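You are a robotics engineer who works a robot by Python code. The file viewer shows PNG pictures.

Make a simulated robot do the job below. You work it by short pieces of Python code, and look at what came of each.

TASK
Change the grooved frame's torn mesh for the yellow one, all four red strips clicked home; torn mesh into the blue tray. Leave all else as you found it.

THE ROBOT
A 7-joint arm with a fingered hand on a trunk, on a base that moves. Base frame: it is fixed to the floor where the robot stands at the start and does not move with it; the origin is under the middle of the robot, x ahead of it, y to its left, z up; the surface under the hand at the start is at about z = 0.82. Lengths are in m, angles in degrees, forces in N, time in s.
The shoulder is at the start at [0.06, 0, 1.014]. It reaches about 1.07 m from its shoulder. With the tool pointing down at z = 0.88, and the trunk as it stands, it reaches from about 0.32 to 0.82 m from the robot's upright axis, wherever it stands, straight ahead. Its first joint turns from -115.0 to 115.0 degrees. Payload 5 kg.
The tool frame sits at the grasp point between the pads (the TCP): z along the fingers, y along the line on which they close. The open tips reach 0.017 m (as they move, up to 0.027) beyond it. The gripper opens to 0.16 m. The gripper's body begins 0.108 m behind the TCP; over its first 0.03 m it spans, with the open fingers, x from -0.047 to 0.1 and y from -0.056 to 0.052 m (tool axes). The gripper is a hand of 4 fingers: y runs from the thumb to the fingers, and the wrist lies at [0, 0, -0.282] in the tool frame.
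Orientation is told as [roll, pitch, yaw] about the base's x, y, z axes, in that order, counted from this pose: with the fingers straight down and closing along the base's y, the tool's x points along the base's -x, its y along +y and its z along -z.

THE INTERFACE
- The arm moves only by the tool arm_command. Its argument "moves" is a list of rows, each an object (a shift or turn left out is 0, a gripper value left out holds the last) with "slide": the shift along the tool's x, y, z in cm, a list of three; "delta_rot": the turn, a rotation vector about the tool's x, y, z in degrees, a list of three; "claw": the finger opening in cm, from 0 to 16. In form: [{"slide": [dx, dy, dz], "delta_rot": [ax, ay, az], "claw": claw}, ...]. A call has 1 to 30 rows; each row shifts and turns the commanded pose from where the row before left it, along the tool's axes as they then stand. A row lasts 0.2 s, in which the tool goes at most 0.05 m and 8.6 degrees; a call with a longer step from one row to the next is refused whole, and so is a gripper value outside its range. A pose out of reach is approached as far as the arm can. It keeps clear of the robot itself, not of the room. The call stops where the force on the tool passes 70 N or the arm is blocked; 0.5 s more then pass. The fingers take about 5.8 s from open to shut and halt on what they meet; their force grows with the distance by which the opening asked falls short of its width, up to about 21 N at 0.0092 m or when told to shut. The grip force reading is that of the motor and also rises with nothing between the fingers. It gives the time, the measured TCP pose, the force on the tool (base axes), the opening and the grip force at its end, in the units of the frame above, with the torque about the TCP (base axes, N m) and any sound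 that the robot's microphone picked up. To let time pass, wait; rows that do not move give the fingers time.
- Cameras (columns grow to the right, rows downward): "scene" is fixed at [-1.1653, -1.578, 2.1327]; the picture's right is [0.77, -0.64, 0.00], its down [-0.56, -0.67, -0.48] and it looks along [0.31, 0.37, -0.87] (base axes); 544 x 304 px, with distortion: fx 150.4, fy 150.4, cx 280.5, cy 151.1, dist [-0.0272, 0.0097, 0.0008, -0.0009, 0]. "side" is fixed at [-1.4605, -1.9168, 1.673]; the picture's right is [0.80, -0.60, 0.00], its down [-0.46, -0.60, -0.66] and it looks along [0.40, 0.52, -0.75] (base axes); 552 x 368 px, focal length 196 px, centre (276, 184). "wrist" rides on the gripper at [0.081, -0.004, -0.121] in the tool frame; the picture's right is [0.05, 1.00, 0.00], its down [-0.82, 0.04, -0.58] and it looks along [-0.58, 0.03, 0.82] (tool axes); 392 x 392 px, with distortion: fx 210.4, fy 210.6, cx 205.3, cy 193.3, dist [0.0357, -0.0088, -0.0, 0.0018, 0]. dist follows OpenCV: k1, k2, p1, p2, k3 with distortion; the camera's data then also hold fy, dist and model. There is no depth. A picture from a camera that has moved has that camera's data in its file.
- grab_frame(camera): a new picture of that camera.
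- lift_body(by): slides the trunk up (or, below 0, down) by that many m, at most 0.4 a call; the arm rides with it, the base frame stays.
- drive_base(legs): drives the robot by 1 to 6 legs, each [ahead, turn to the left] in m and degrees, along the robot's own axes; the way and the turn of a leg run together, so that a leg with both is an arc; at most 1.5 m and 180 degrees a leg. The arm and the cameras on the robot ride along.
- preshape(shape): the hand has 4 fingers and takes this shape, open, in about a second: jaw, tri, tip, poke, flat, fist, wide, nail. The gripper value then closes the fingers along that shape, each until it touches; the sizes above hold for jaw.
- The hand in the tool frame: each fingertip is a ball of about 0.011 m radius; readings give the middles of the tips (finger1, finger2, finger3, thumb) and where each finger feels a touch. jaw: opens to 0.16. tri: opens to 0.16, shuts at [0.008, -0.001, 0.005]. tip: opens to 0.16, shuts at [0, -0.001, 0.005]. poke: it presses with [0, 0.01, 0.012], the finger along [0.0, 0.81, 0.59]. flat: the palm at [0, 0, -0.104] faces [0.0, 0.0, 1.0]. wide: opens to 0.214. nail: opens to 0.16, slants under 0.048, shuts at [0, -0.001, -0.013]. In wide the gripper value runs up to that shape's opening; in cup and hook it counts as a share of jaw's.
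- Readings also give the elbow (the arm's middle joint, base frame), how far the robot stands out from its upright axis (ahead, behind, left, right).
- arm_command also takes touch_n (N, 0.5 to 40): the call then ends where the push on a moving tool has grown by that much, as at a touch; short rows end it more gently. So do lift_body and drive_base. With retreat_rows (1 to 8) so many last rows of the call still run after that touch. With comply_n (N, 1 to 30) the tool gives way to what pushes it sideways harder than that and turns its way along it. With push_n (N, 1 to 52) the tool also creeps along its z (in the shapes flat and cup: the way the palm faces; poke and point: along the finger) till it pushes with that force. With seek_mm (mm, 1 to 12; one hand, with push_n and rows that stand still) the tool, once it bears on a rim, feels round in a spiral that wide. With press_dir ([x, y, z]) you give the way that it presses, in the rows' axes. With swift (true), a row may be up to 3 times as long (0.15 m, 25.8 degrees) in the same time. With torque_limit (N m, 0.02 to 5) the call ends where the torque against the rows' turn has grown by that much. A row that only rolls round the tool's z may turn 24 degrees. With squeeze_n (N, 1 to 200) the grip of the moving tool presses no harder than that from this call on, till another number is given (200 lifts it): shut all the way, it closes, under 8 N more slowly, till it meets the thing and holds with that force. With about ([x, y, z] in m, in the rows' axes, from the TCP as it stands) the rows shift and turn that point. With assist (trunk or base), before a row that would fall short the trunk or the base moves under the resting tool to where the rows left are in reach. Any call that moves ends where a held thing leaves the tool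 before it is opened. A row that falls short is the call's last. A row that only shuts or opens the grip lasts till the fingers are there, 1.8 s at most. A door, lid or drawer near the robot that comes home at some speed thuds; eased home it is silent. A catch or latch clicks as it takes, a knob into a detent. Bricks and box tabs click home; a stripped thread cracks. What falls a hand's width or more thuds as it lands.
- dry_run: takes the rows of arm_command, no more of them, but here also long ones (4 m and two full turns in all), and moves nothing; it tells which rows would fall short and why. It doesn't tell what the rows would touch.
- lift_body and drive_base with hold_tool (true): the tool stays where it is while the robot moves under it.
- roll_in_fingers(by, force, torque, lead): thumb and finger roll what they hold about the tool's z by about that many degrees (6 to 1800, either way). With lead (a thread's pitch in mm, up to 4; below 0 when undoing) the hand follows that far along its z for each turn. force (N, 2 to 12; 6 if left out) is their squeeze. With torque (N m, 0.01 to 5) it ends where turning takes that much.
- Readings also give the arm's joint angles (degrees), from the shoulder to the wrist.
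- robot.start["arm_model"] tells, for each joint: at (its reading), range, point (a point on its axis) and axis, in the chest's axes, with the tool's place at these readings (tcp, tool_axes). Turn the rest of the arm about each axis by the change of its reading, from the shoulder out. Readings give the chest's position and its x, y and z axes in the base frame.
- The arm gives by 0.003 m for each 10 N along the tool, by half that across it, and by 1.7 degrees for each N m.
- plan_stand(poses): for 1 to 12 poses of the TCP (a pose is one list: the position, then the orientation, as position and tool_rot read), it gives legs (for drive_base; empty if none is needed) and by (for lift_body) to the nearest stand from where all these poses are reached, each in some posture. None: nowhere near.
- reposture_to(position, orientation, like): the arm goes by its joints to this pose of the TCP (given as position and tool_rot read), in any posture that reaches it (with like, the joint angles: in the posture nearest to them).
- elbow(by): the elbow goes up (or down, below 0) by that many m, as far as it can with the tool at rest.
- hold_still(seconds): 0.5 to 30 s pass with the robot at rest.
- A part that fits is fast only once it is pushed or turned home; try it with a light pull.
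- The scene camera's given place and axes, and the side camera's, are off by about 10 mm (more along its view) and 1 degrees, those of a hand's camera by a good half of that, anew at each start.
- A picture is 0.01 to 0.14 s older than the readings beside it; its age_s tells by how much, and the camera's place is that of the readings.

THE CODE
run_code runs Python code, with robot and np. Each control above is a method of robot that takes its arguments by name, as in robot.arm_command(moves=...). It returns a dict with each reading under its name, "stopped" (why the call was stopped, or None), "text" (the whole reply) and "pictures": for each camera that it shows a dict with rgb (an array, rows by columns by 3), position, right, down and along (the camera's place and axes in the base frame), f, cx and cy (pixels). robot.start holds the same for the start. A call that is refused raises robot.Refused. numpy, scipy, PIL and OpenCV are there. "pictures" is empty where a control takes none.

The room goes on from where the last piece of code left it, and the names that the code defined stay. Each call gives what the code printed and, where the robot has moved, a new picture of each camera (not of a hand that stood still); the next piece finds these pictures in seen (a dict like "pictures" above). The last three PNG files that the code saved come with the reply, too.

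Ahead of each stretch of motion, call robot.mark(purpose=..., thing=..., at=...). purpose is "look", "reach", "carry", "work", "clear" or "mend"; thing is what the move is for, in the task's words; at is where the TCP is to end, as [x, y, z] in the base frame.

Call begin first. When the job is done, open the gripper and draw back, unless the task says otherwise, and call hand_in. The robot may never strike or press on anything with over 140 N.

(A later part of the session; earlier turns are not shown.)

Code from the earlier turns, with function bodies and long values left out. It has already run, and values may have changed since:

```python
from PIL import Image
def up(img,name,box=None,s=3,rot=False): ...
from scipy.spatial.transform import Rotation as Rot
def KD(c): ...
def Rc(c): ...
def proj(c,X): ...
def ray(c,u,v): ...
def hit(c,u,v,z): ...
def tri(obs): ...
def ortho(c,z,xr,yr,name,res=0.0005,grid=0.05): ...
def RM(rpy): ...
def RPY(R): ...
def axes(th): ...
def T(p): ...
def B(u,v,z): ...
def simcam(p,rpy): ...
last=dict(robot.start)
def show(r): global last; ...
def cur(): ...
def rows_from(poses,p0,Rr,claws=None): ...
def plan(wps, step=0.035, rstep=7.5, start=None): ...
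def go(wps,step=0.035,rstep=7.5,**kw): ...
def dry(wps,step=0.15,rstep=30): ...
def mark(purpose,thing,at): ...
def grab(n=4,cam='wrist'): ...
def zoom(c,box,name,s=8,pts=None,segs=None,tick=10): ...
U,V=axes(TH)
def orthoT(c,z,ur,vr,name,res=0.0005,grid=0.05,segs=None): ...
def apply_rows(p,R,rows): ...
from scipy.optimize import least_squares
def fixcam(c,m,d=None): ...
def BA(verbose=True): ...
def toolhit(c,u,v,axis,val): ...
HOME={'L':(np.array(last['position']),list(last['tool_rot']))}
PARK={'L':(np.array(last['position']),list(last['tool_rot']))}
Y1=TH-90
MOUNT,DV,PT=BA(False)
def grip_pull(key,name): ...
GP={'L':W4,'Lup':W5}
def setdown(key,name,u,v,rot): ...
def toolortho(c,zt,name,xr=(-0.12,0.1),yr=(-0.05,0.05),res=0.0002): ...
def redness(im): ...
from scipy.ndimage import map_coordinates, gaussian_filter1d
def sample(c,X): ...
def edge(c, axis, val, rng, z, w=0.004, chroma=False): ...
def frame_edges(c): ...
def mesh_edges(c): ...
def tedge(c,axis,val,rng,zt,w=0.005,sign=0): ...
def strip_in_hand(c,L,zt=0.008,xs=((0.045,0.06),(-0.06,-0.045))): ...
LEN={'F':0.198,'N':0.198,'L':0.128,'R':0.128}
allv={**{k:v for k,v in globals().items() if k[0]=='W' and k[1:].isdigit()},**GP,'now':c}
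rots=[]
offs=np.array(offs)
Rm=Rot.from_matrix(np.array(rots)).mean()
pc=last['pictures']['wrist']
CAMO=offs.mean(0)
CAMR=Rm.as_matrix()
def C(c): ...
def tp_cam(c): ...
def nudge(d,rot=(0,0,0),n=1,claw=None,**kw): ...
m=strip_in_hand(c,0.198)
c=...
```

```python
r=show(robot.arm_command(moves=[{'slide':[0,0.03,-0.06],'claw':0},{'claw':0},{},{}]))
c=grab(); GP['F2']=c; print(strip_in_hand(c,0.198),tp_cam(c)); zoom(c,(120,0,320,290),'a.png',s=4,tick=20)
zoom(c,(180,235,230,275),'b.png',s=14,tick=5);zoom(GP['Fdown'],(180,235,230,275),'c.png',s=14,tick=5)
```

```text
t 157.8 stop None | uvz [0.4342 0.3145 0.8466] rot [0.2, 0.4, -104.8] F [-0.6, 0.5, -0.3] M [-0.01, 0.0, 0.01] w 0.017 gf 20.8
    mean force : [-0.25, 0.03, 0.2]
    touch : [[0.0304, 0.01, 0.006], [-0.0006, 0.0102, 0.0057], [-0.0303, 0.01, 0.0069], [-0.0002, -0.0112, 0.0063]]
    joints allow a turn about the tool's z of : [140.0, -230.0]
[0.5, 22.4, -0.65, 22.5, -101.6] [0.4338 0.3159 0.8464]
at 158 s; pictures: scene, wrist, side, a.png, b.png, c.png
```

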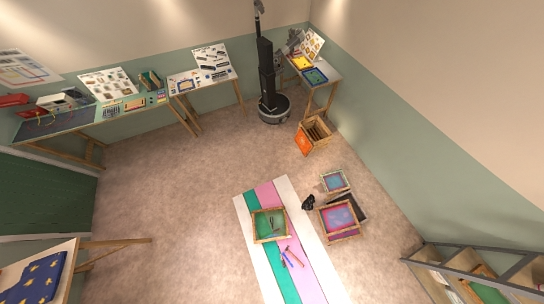

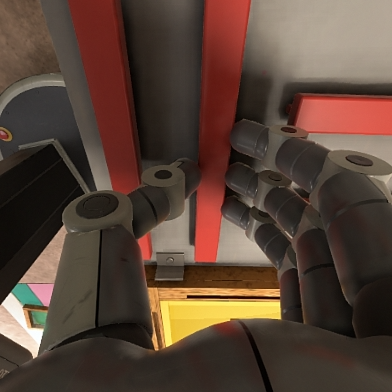

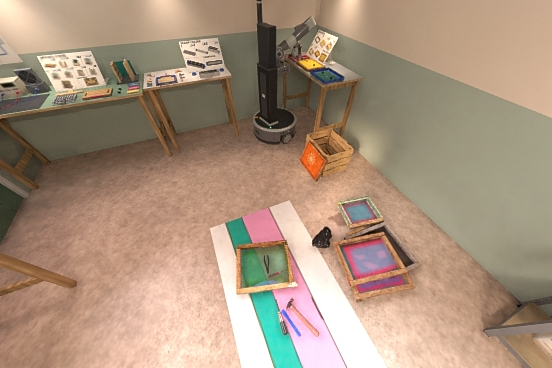

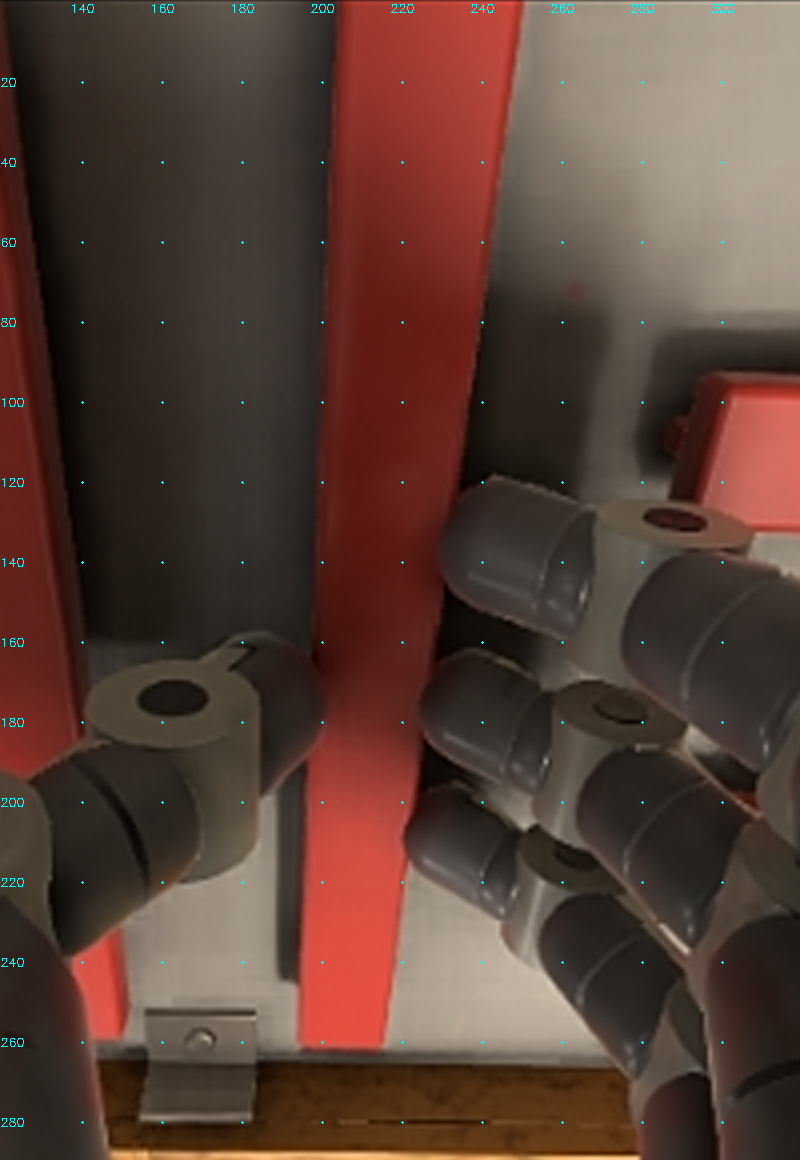

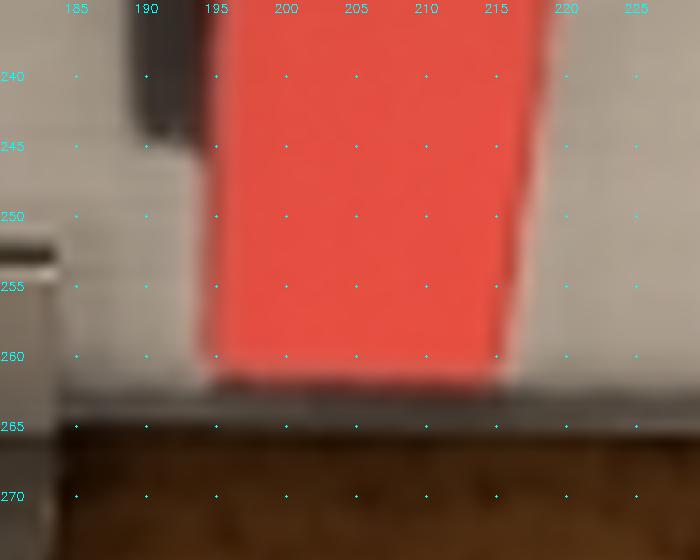

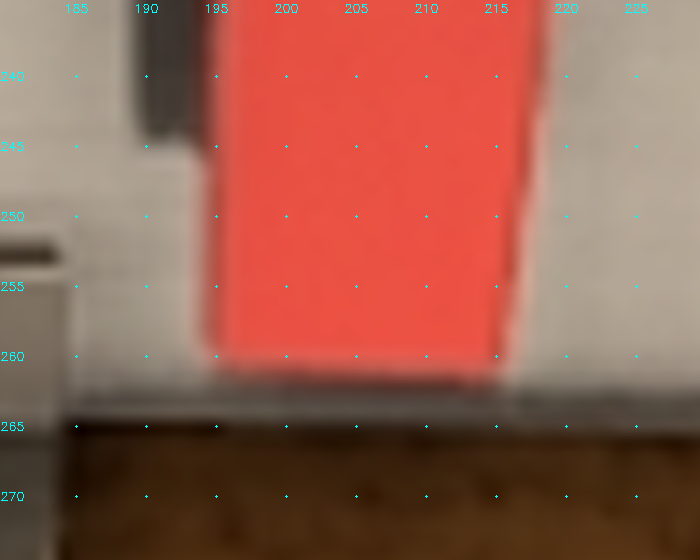

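```python
mark('carry','far long red strip',HOME['F'][0])
r=go([(B(0.434,0.315,0.86),[0.1,0.2,-104.8],None,0.005),(B(0.436,0.312,0.888),None,None,0.015),(B(0.46,0.275,0.913),[0.1,0.1,-104.3],None,0.028),(B(0.572,0.06,0.912),[0.1,0.1,-103.8],None,0.033),(B(0.585,0.0355,0.896),None,None,0.017),(B(0.585,0.0355,0.88),None,None,0.006)])
FC=np.array([0.4812,0.0355]); ZF=0.8465
def rect(a0,a1,b0,b1,z=ZF): return [(a0,b0,z),(a1,b0,z),(a1,b1,z),(a0,b1,z),(a0,b0,z)]
MODEL=[rect(-.119,.119,-.149,.149),rect(-.095,.095,-.125,.125)]+[rect(s*.099,s*.105,-.1,.1) for s in(1,-1)]+[rect(-.065,.065,s*.129,s*.135) for s in(1,-1)]
MO=np.array([0,-0.0007])
MODEL+=[rect(-.0855+MO[0],.0855+MO[0],-.115+MO[1],.115+MO[1])]+[rect(-.012+MO[0],.012+MO[0],s*.0835+MO[1],s*.0865+MO[1],0.8695) for s in(1,-1)]
def FW(p): return B(FC[0]+p[0],FC[1]+p[1],p[2] if len(p)>2 else ZF)
def wire(cc):
    out=[]
    for poly in MODEL:
        for a,b in zip(poly[:-1],poly[1:]):
            out.append(proj(cc,np.array([FW(np.array(a)+(np.array(b)-np.array(a))*t) for t in np.linspace(0,1,12)])))
    return out
c=grab(6); print(strip_in_hand(c,0.198),tp_cam(c))
zoom(c,(0,0,392,330),'a.png',s=3,segs=wire(C(c)),tick=20)
zoom(c,(135,235,235,290),'b.png',s=12,tick=5)
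zoom(c,(0,0,100,50),'c.png',s=10,tick=5)
```

```text
t 162.1 stop None | uvz [0.5841 0.0356 0.8802] rot [-0.3, 0.1, -103.7] F [-0.3, 0.1, -0.8] M [-0.04, 0.01, 0.02] w 0.0171 gf 20.6
    touch : [[0.0304, 0.0095, 0.0059], [0.0003, 0.0099, 0.0058], [-0.0299, 0.0102, 0.0061], [-0.0004, -0.0115, 0.0066]]
    joints allow a turn about the tool's z of : [160.0, -180.0]
[0.05, 21.9, -0.9, 21.6, -100.9] [0.5844 0.0367 0.8804]
at 162 s; pictures: scene, wrist, side, a.png, b.png, c.png
```

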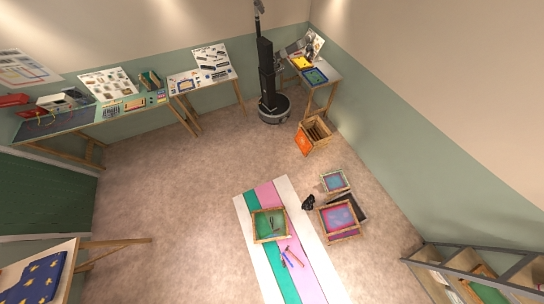

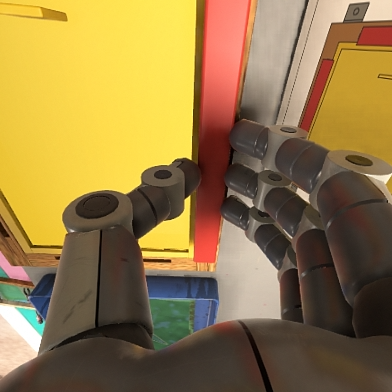

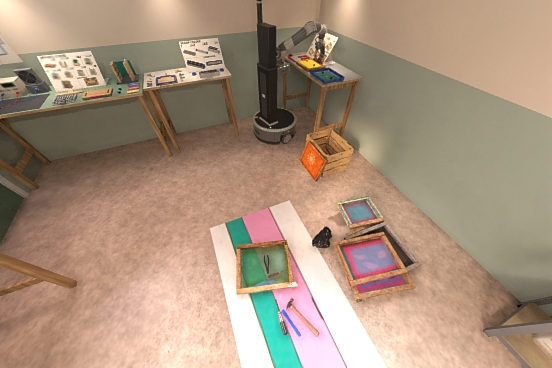

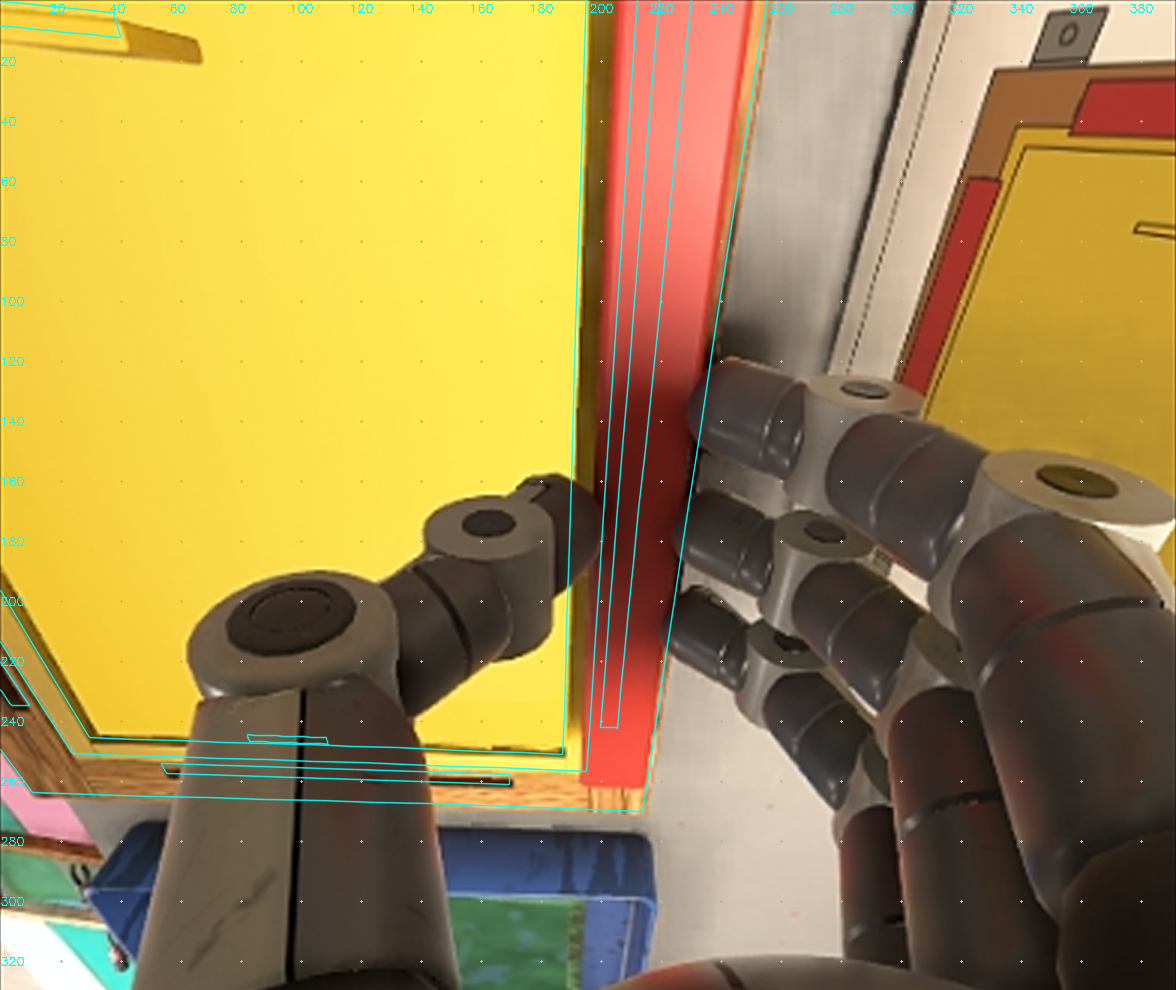

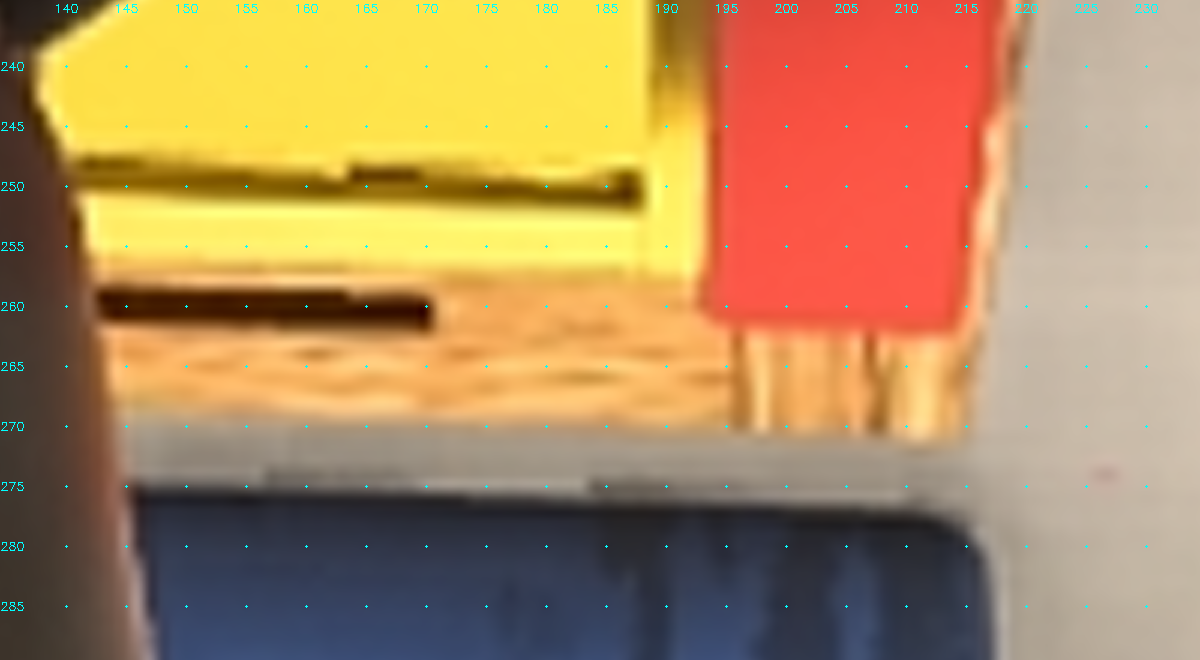

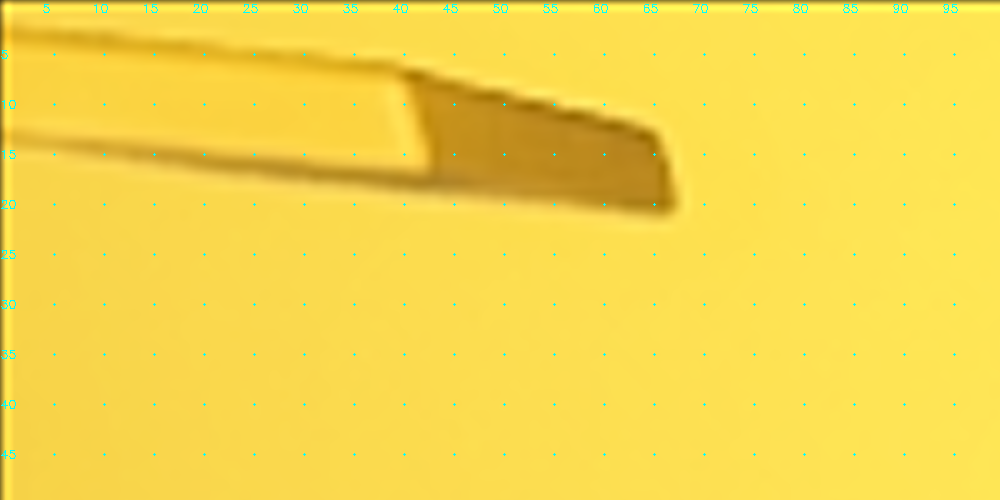

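```python
def pnp(c,pts,lines=()):
    # pts: (model point, pixel); lines: (model a, model b, pixel on it)
    def mk(x):
        c2=dict(c); c2['tp']=c['tp']+x[:3]; c2['tR']=Rot.from_rotvec(x[3:]).as_matrix()@c['tR']; return c2
    def res(x):
        cc=C(mk(x)); o=[x[:3]/0.0015,x[3:5]/np.radians(0.1),x[5:]/np.radians(0.4)]
        for p,q in pts: o.append((proj(cc,FW(p))[0]-q)/0.35)
        for a,b,q in lines:
            L=proj(cc,np.array([FW(np.array(a)+(np.array(b)-np.array(a))*t) for t in np.linspace(0,1,60)]))
            i=min(np.argmin(np.linalg.norm(L-q,axis=1)),58); d=L[i+1]-L[i]; d/=np.linalg.norm(d); e=np.array(q)-L[i]
            o.append([(d[0]*e[1]-d[1]*e[0])/0.35])
        return np.concatenate(o)
    s=least_squares(res,np.zeros(6),x_scale=0.001); print('  shift',(T(s.x[:3])*1000).round(1),np.degrees(s.x[3:]).round(2),'res',res(s.x)[6:].round(1))
    return mk(s.x)
GC={'F':(0.102,0),'N':(-0.102,0),'L':(0,0.132),'R':(0,-0.132)}
def groove_in_tool(c2,key):
    g=c2['tR'].T@(FW(GC[key])-c2['tp']); d=c2['tR'].T@(V if key in 'FN' else U); d=d*np.sign(d[0])
    print('  groove in tool mm',(g*1000).round(1),'slope deg',np.degrees(d[1:]).round(2),'| tcp-groove uvz',(T(c2['tp']-FW(GC[key]))*1000).round(1)); return g
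def rowedge(c,y,x0,x1):
    pr=c['rgb'][y-1:y+2,x0:x1].astype(float).mean(0); ch=(pr[:,0]-pr[:,2])/(pr.sum(1)); 
    xs=np.arange(0,len(ch)-1,0.1); g=gaussian_filter1d(np.interp(xs,np.arange(len(ch)),ch),6,order=1); return (x0+xs[np.argmin(g)],y)
cF=c
OUTF=((0.119,-0.149),(0.119,0.149))
ln=[(*OUTF,rowedge(c,10,250,262)),(*OUTF,rowedge(c,50,243,256))]; print(ln)
c2=pnp(c,[((0.119,-0.149),(214.8,271.0)),((0.065,-0.132),(170.6,260.6)),((0.0855,-0.1157),(188.2,251.8)),((0.012,0.0843,0.8695),(41.5,11.8))],ln)
groove_in_tool(c2,'F')
zoom(GP['F'],(135,245,235,300),'b.png',s=12,tick=5)
zoom(GP['F'],(0,0,100,50),'c.png',s=10,tick=5)
zoom(GP['F'],(0,0,392,330),'a.png',s=3,segs=wire(C(GP['F'])),tick=20)
```

```text
[((0.119, -0.149), (0.119, 0.149), (np.float64(255.7), 10)), ((0.119, -0.149), (0.119, 0.149), (np.float64(249.4), 50))]
  shift [-1.2  1.2 -0.4] [ 0.    0.   -0.07] res [ 0.  -0.1 -0.2 -0.4  0.2  0.5  0.  -0.1 -0.1  0.3]
  groove in tool mm [-1.4  0.4 33.3] slope deg [0.83 0.1 ] | tcp-groove uvz [-0.3  1.3 33.3]
at 162 s; pictures: b.png, c.png, a.png
```

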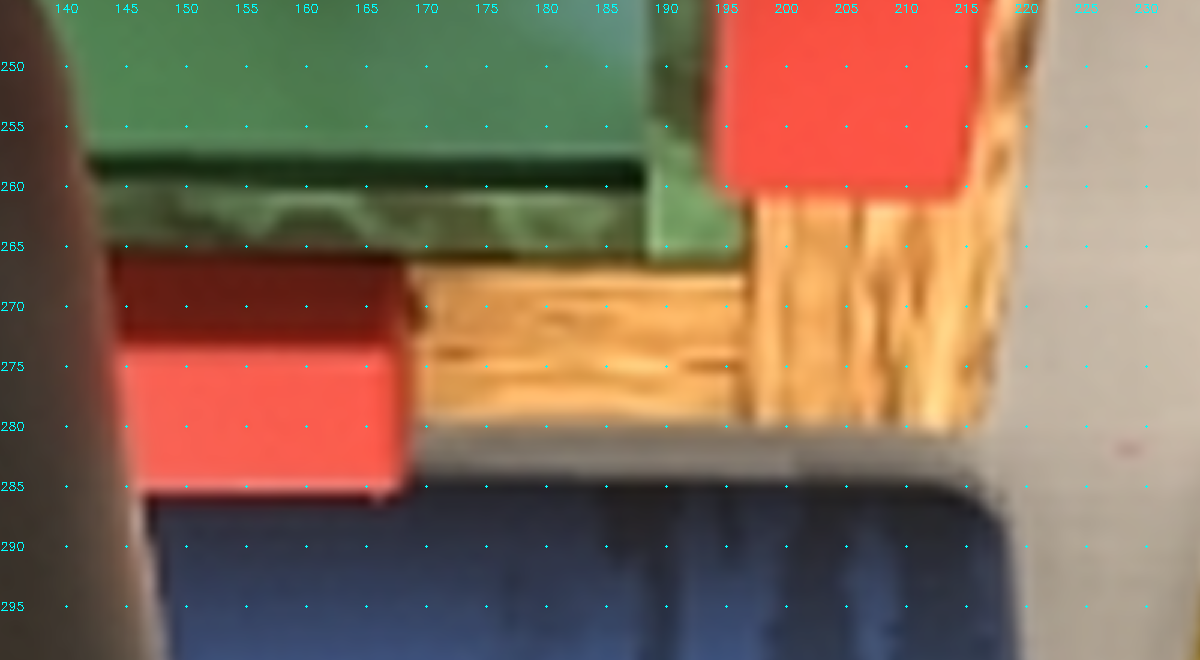

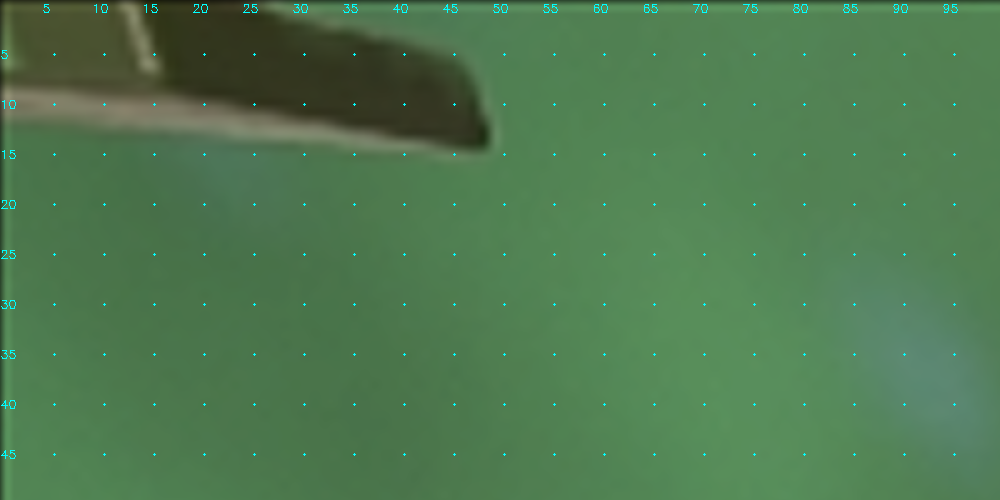

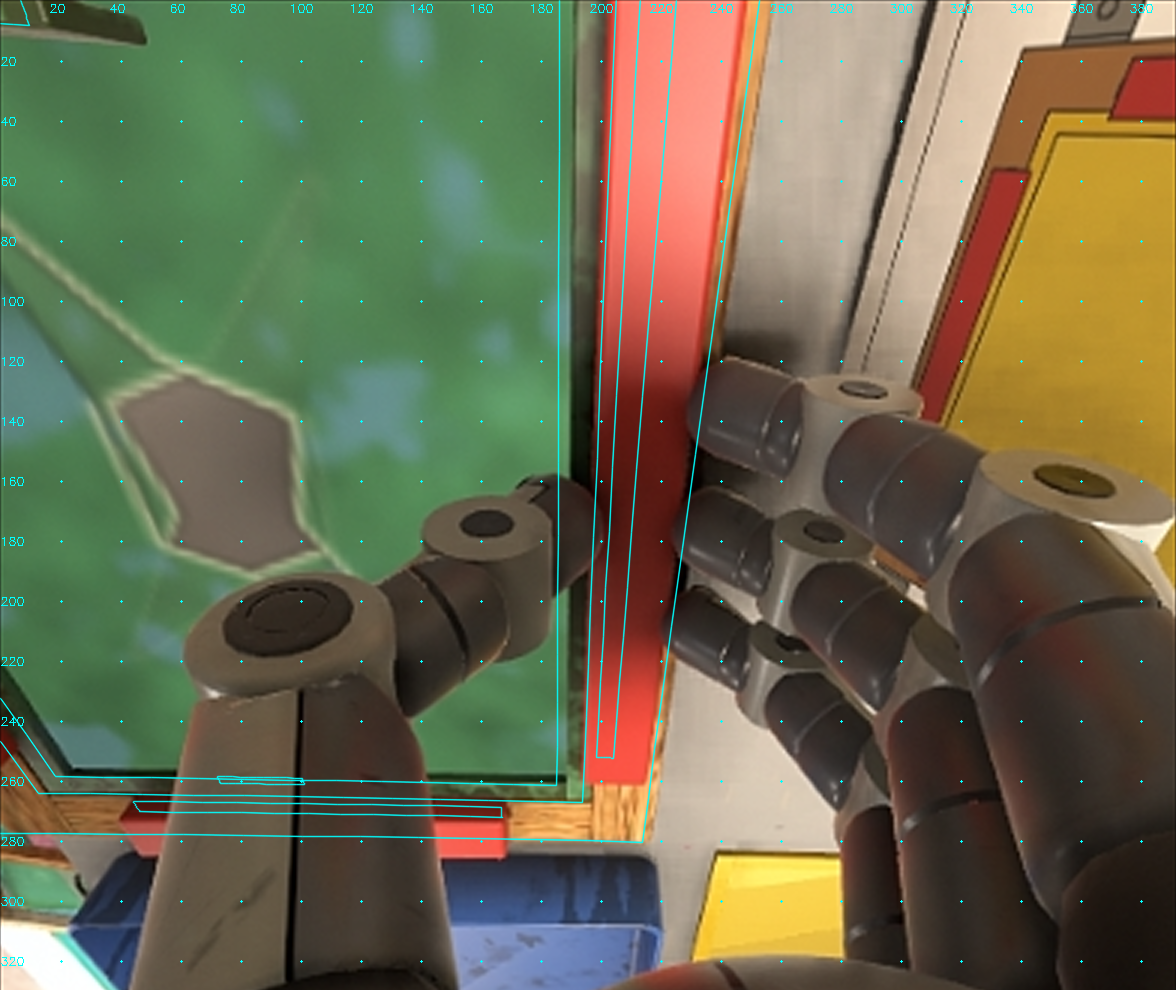

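```python
g=GP['F']
ln=[(*OUTF,rowedge(g,10,250,262)),(*OUTF,rowedge(g,50,243,256))]; print(ln)
g2=pnp(g,[((0.119,-0.149),(216.3,280.5)),((0.095,-0.125),(196.8,266.9)),((0.0855,-0.115),(188.3,260.5)),((0.012,0.0835,0.8695),(15.5,8.3))],ln)
groove_in_tool(g2,'F'); print(strip_in_hand(g,0.198))
print(strip_in_hand(cF,0.198),strip_in_hand(cF,0.198,xs=((0.07,0.09),(-0.095,-0.075))),strip_in_hand(g,0.198,xs=((0.07,0.09),(-0.095,-0.075))))
```

```text
[((0.119, -0.149), (0.119, 0.149), (np.float64(256.1), 10)), ((0.119, -0.149), (0.119, 0.149), (np.float64(249.8), 50))]
  shift [-2.8  0.2  0.2] [-0.03  0.02 -0.2 ] res [ 0.5 -1.  -0.4  0.1 -0.4  1.4  0.2 -0.2  0.5 -0.2]
  groove in tool mm [ 0.5 -0.6 19.5] slope deg [-0.01  0.06] | tcp-groove uvz [ 0.6 -0.5 19.5]
[-0.7, 22.0, -0.7, 22.0, -99.1]
[0.05, 21.9, -0.9, 21.6, -100.9] [0.25, 21.7, -0.8, 21.2, -100.9] [-0.65, 21.9, -0.9, 21.8, -99.1]
at 162 s; pictures: none, as the robot has not moved
```

```python
def insert(d,rz,dz0=3.0):
    rows=[{'slide':[d[0]/20,d[1]/20,dz0/20],'delta_rot':[0,0,rz/2]}]*2+[{'slide':[0,0,0.08]}]*15
    return show(robot.arm_command(moves=rows,touch_n=3))
r=insert((-1.3,0.6),0.43)
c=grab(); print(strip_in_hand(c,0.198),tp_cam(c)); zoom(c,(0,0,392,330),'a.png',s=3,tick=20); zoom(c,(135,240,235,295),'b.png',s=12,tick=5)
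```

```text
t 166.1 stop stopped in row 17: the force on the tool changed by as much as was asked; the commanded pose now lies on the row's line, as far along as the tool got | uvz [0.5853 0.0348 0.8659] rot [-0.3, 0.3, -104.2] F [-0.7, -0.9, 0.9] M [0.04, -0.01, 0.04] w 0.0171 gf 21.1
    touch : [[0.0301, 0.0113, 0.0092], [-0.0009, 0.01, 0.0057], [-0.0312, 0.0109, 0.0103], [-0.0003, -0.0125, 0.0057]]
    joints allow a turn about the tool's z of : [180.0, -190.0]
    heard : snap
    stopped in row 17 : the force on the tool changed by as much as was asked; the commanded pose now lies on the row's line, as far along as the tool got
[-0.1, 21.6, -0.55, 21.5, -99.3] [0.5853 0.0358 0.8659]
at 166 s; pictures: scene, wrist, side, a.png, b.png
```

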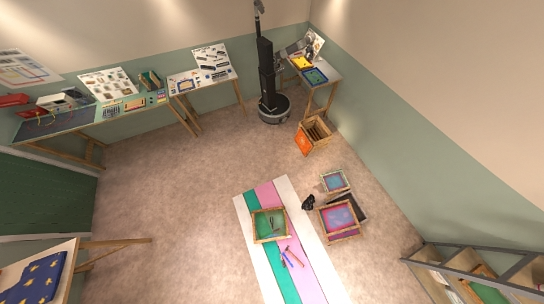

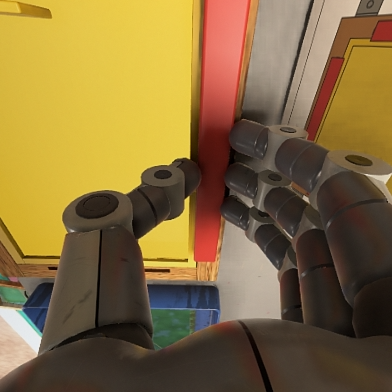

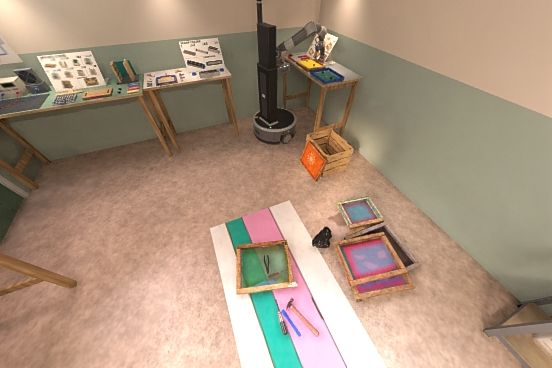

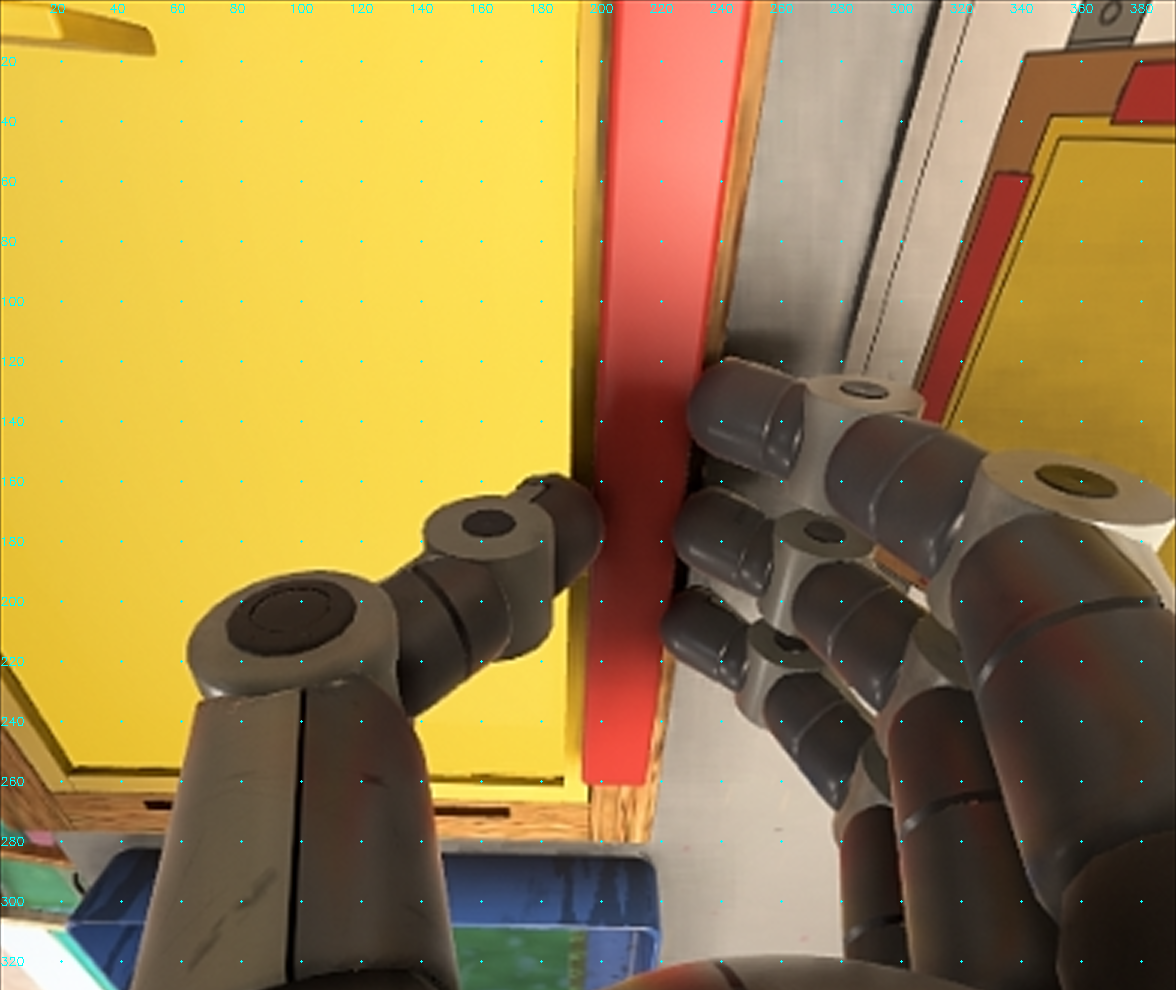

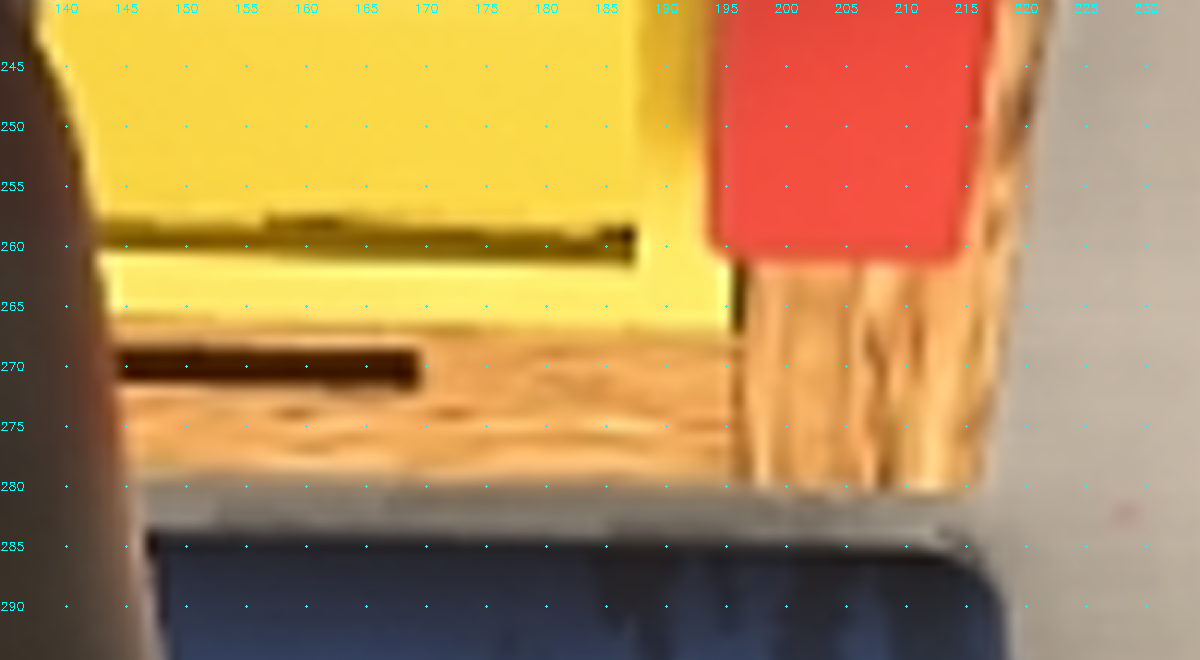

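```python
mark('work','far long red strip',last['position'])
r=show(robot.arm_command(moves=[{'slide':[0,0,-0.04]}]*3+[{},{},{}]))
c=grab(); print(strip_in_hand(c,0.198),tp_cam(c)); zoom(c,(135,240,235,295),'b.png',s=12,tick=5)
```

```text
t 167.3 stop None | uvz [0.5852 0.0347 0.866 ] rot [-0.4, 0.2, -104.2] F [2.3, -2.4, -4.3] M [0.01, 0.04, 0.0] w 0.0171 gf 20.6
    mean force : [2.14, -1.77, -4.28]
    touch : [[0.0305, 0.0099, 0.0075], [-0.0004, 0.0097, 0.006], [-0.0318, 0.011, 0.0089], [0.0001, -0.0115, 0.0062]]
    joints allow a turn about the tool's z of : [180.0, -190.0]
[0.0, 21.6, -0.35, 21.5, -99.3] [0.5851 0.0358 0.8661]
at 167 s; pictures: scene, wrist, side, b.png
```

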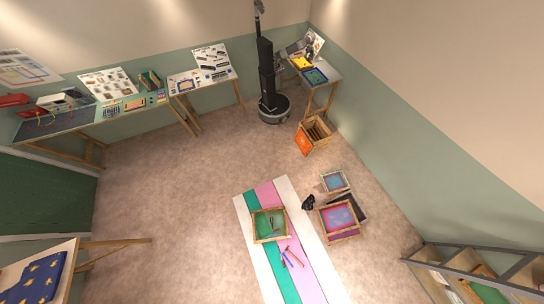

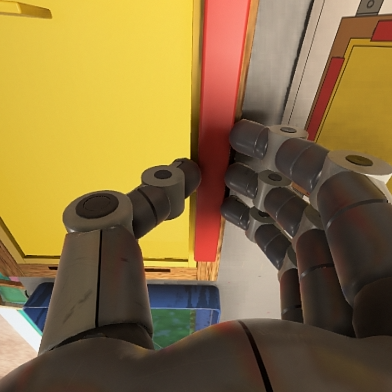

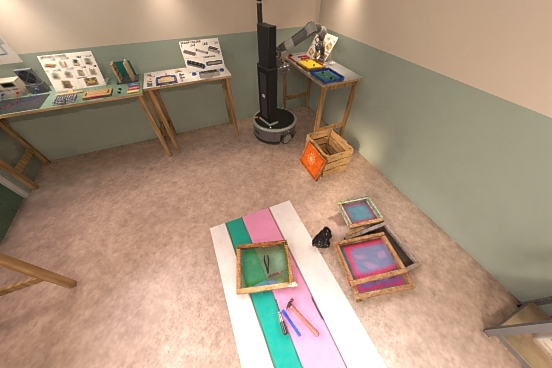

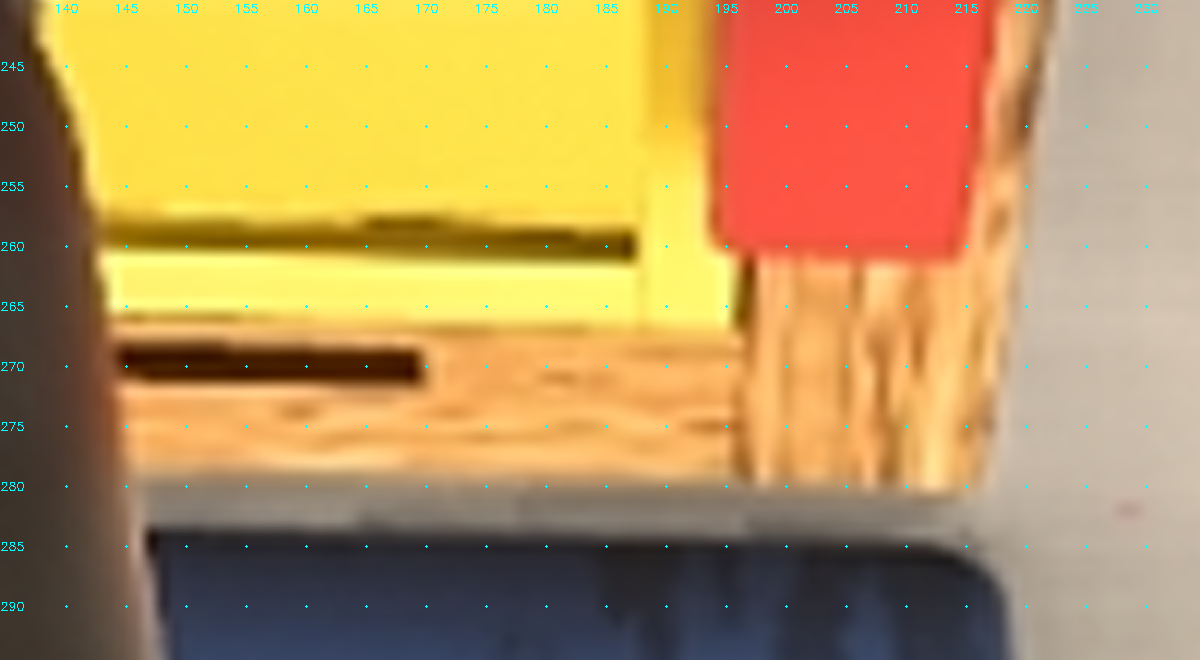

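```python
mark('clear','far long red strip',B(0.585,0.035,0.895))
r=show(robot.arm_command(moves=[{'claw':3.0},{'slide':[0,0,-1.2]},{'slide':[0,0,-1.8]}]))
pN=T(PARK['N'][0])
mark('reach','near long red strip',PARK['N'][0])
r=go([(B(0.57,0.058,0.908),[0,0,Y1]),(B(0.39,0.29,0.903),[0.1,0,-104.9]),(B(pN[0],pN[1],0.88),None,None,0.02),(B(pN[0],pN[1],0.862),None,None,0.007)])
c=grab(); zc=(r['position'][2]+tp_cam(c)[2])/2; m=strip_in_hand(c,0.198,zc-0.8373); print(m,tp_cam(c)); zoom(c,(0,0,392,330),'a.png',s=3,tick=20,segs=wire(C(c)))
```

```text
t 169.6 stop None | uvz [0.584  0.0346 0.8968] rot [-0.3, 0.2, -104.2] F [0.5, -0.8, 0.1] M [0.01, 0.03, -0.03] w 0.0299 gf 0.1
    joints allow a turn about the tool's z of : [160.0, -180.0]
t 173.3 stop None | uvz [0.3711 0.3158 0.861 ] rot [0.3, -0.1, -104.7] F [0.1, 0.2, -0.4] M [0.01, 0.0, 0.01] w 0.0299 gf 0.1
    joints allow a turn about the tool's z of : [130.0, -240.0]
[-0.7, 22.4, -2.2, 22.4, -99.5] [0.372  0.316  0.8615]
at 173 s; pictures: scene, wrist, side, a.png
```

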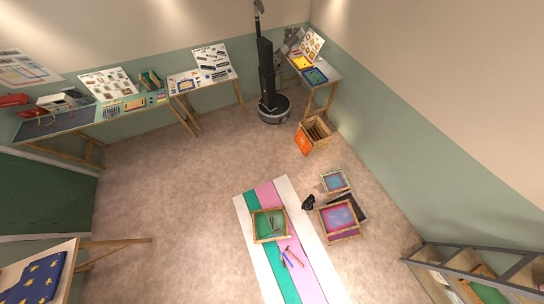

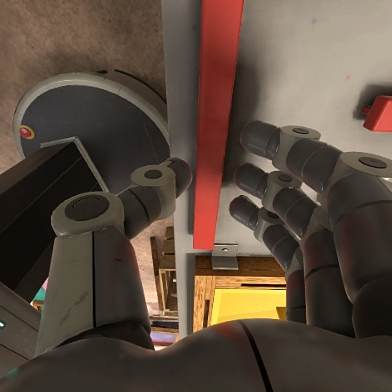

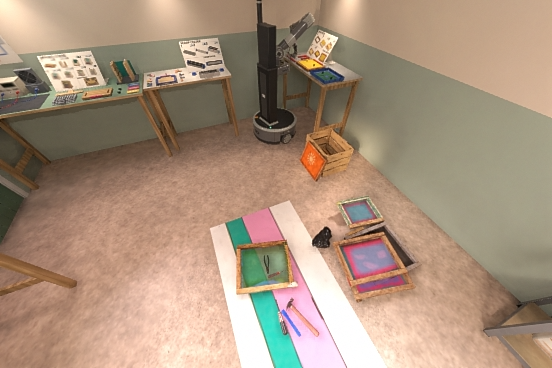

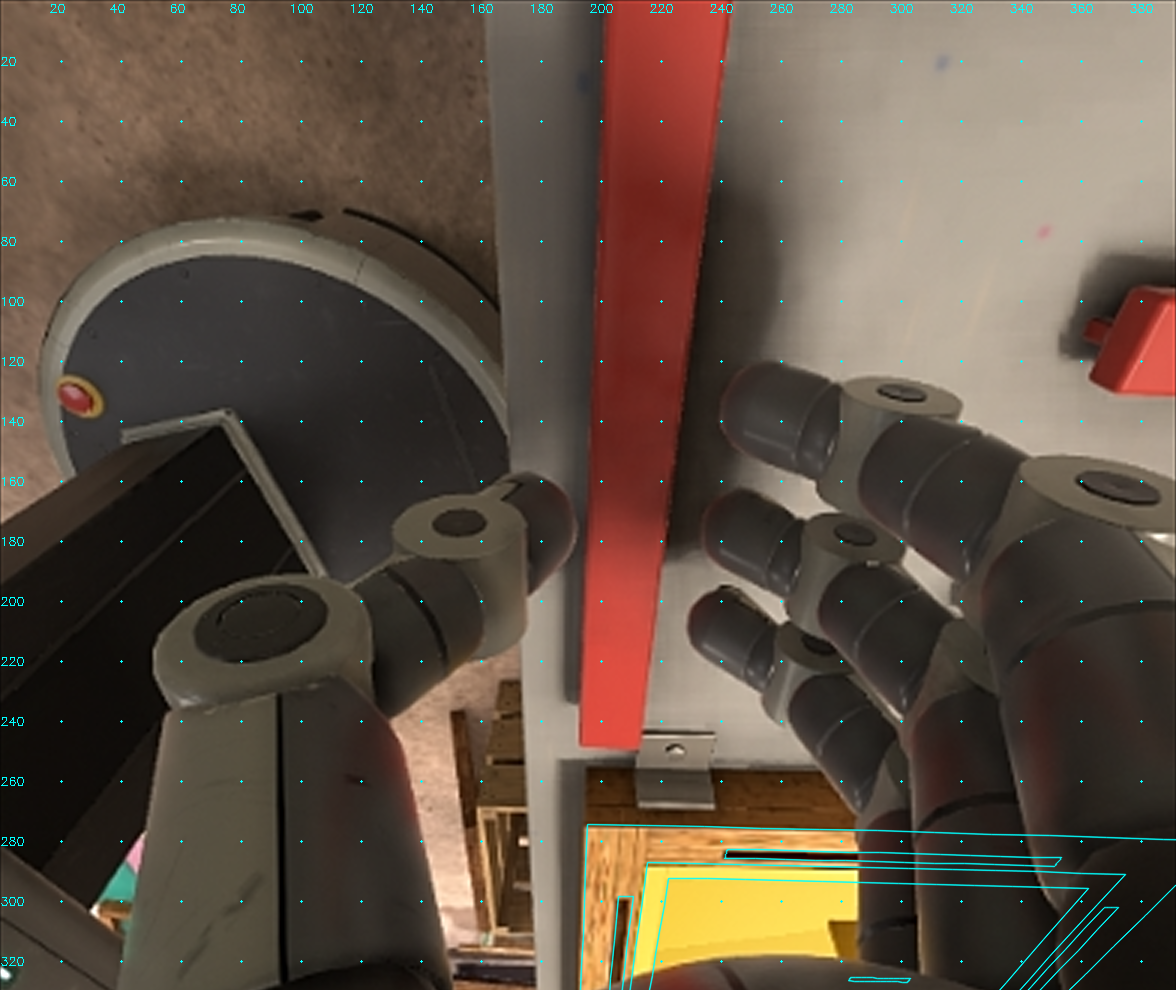

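```python
r=nudge([0,-1.0,15.6],rot=(0,0,0.6),n=4)
c=grab(); m=strip_in_hand(c,0.198); print(m,tp_cam(c))
if abs((m[0]+m[2])/2+0.3)<1.3:
    r=show(robot.arm_command(moves=[{'claw':0},{}]))
    c=grab(); GP['N2']=c; print(strip_in_hand(c,0.198),tp_cam(c))
def pair(a,b,box,name,s):
    zoom(a,box,'t1.png',s=s,tick=10);zoom(b,box,'t2.png',s=s,tick=10)
    im=np.hstack([np.array(Image.open('t1.png')),np.array(Image.open('t2.png'))]); import os; os.remove('t1.png');os.remove('t2.png'); Image.fromarray(im).save(name)
pair(c,GP['Nrel'],(180,5,260,50),'a.png',8)
pair(c,GP['Nrel'],(180,240,260,300),'b.png',8)
```

```text
t 174.4 stop None | uvz [0.3712 0.3179 0.8454] rot [0.2, -0.2, -105.7] F [0.3, 0.3, 0.6] M [0.02, 0.04, -0.01] w 0.0299 gf 0.1
    joints allow a turn about the tool's z of : [130.0, -240.0]
[-1.0, 22.2, -0.35, 22.3, -101.5] [0.3701 0.3175 0.845 ]
t 175.7 stop None | uvz [0.371  0.3179 0.8456] rot [0.2, -0.2, -105.7] F [-0.6, 0.0, 0.7] M [0.0, -0.02, 0.0] w 0.0186 gf 20.6
    mean force : [0.08, -0.07, 0.39]
    touch : [[0.031, 0.0097, 0.0061], [-0.0001, 0.0101, 0.0057], [-0.0305, 0.0098, 0.0066], [-0.0002, -0.0123, 0.0035]]
    joints allow a turn about the tool's z of : [130.0, -240.0]
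[0.55, 22.5, -1.0, 22.4, -103.1] [0.3699 0.3175 0.8453]
at 176 s; pictures: scene, wrist, side, a.png, b.png
```

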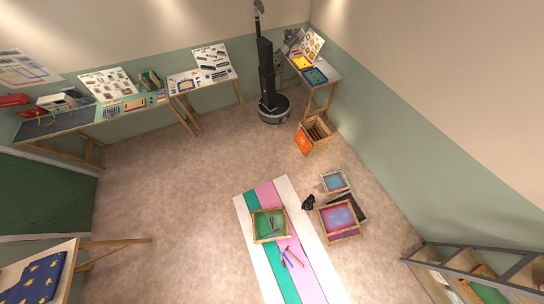

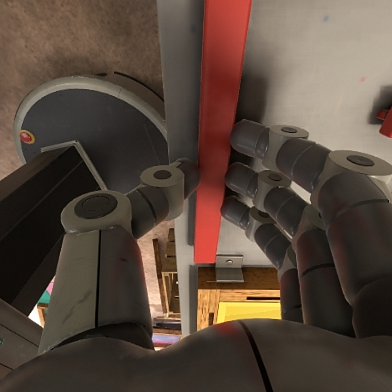

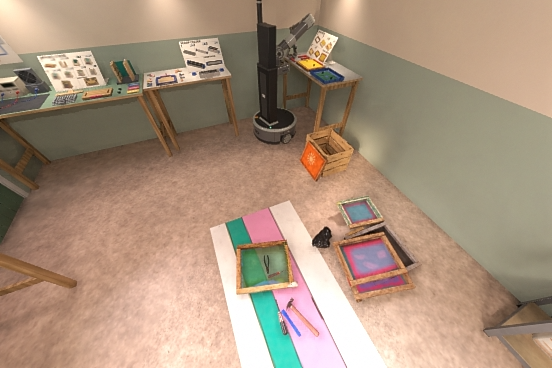

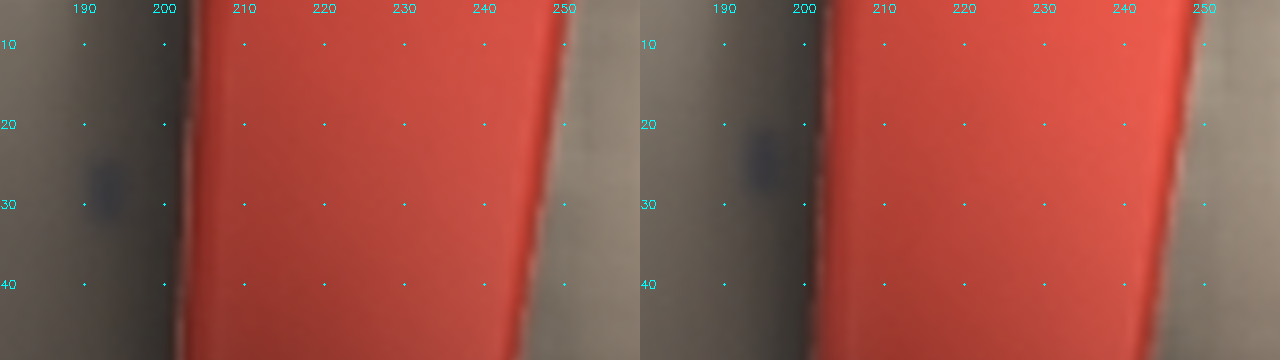

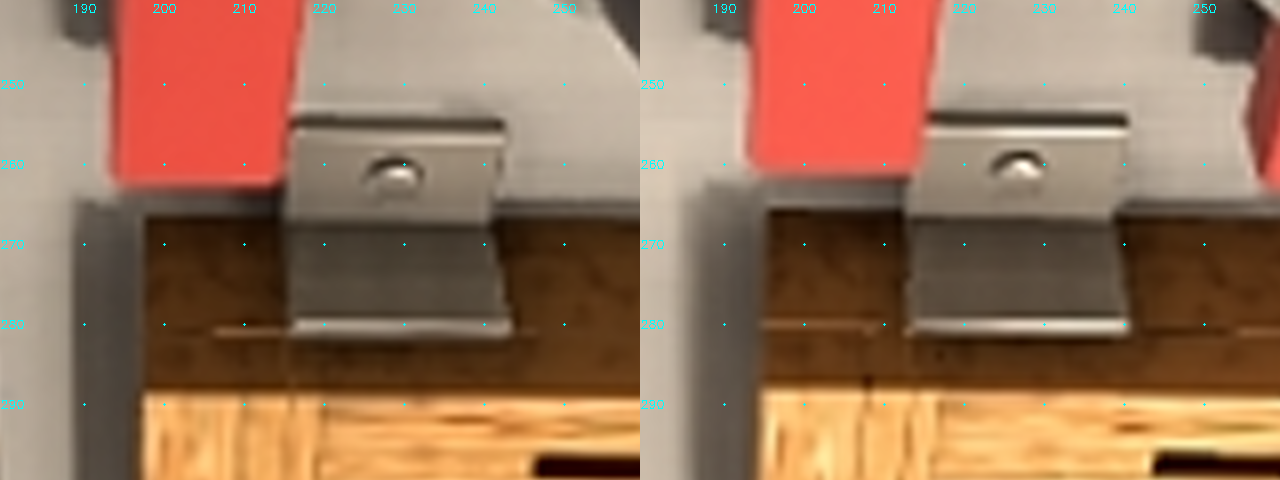

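```python
mark('carry','near long red strip',HOME['N'][0])
r=go([(B(0.371,0.3178,0.86),None,None,0.005),(B(0.371,0.315,0.885),None,None,0.015),(B(0.372,0.285,0.902),[0.1,0,-105],None,0.028),(B(0.378,0.06,0.902),[0.1,-0.1,-103.8],None,0.033),(B(0.379,0.0352,0.893),None,None,0.014),(B(0.379,0.0352,0.88),None,None,0.005)])
c=grab(6); print(strip_in_hand(c,0.198),strip_in_hand(c,0.198,xs=((0.07,0.09),(-0.095,-0.075))),tp_cam(c))
zoom(c,(0,0,392,330),'a.png',s=3,segs=wire(C(c)),tick=20)
pair(c,GP['N'],(180,240,260,290),'b.png',10)
pair(c,GP['N'],(185,0,392,60),'c.png',4)
```

```text
t 180.0 stop None | uvz [0.3784 0.0341 0.8812] rot [0.1, 0.0, -103.6] F [0.5, 0.9, -0.6] M [0.02, 0.01, 0.0] w 0.0183 gf 21.7
    touch : [[0.0294, 0.0102, 0.0063], [0.0, 0.0093, 0.0064], [-0.0299, 0.0102, 0.0059], [0.0006, -0.0125, 0.0041]]
    joints allow a turn about the tool's z of : [160.0, -200.0]
[0.05, 22.3, -1.1, 22.0, -101.1] [0.3, 22.0, -0.85, 21.3, -101.1] [0.3776 0.0344 0.8806]
at 180 s; pictures: scene, wrist, side, a.png, b.png, c.png
```

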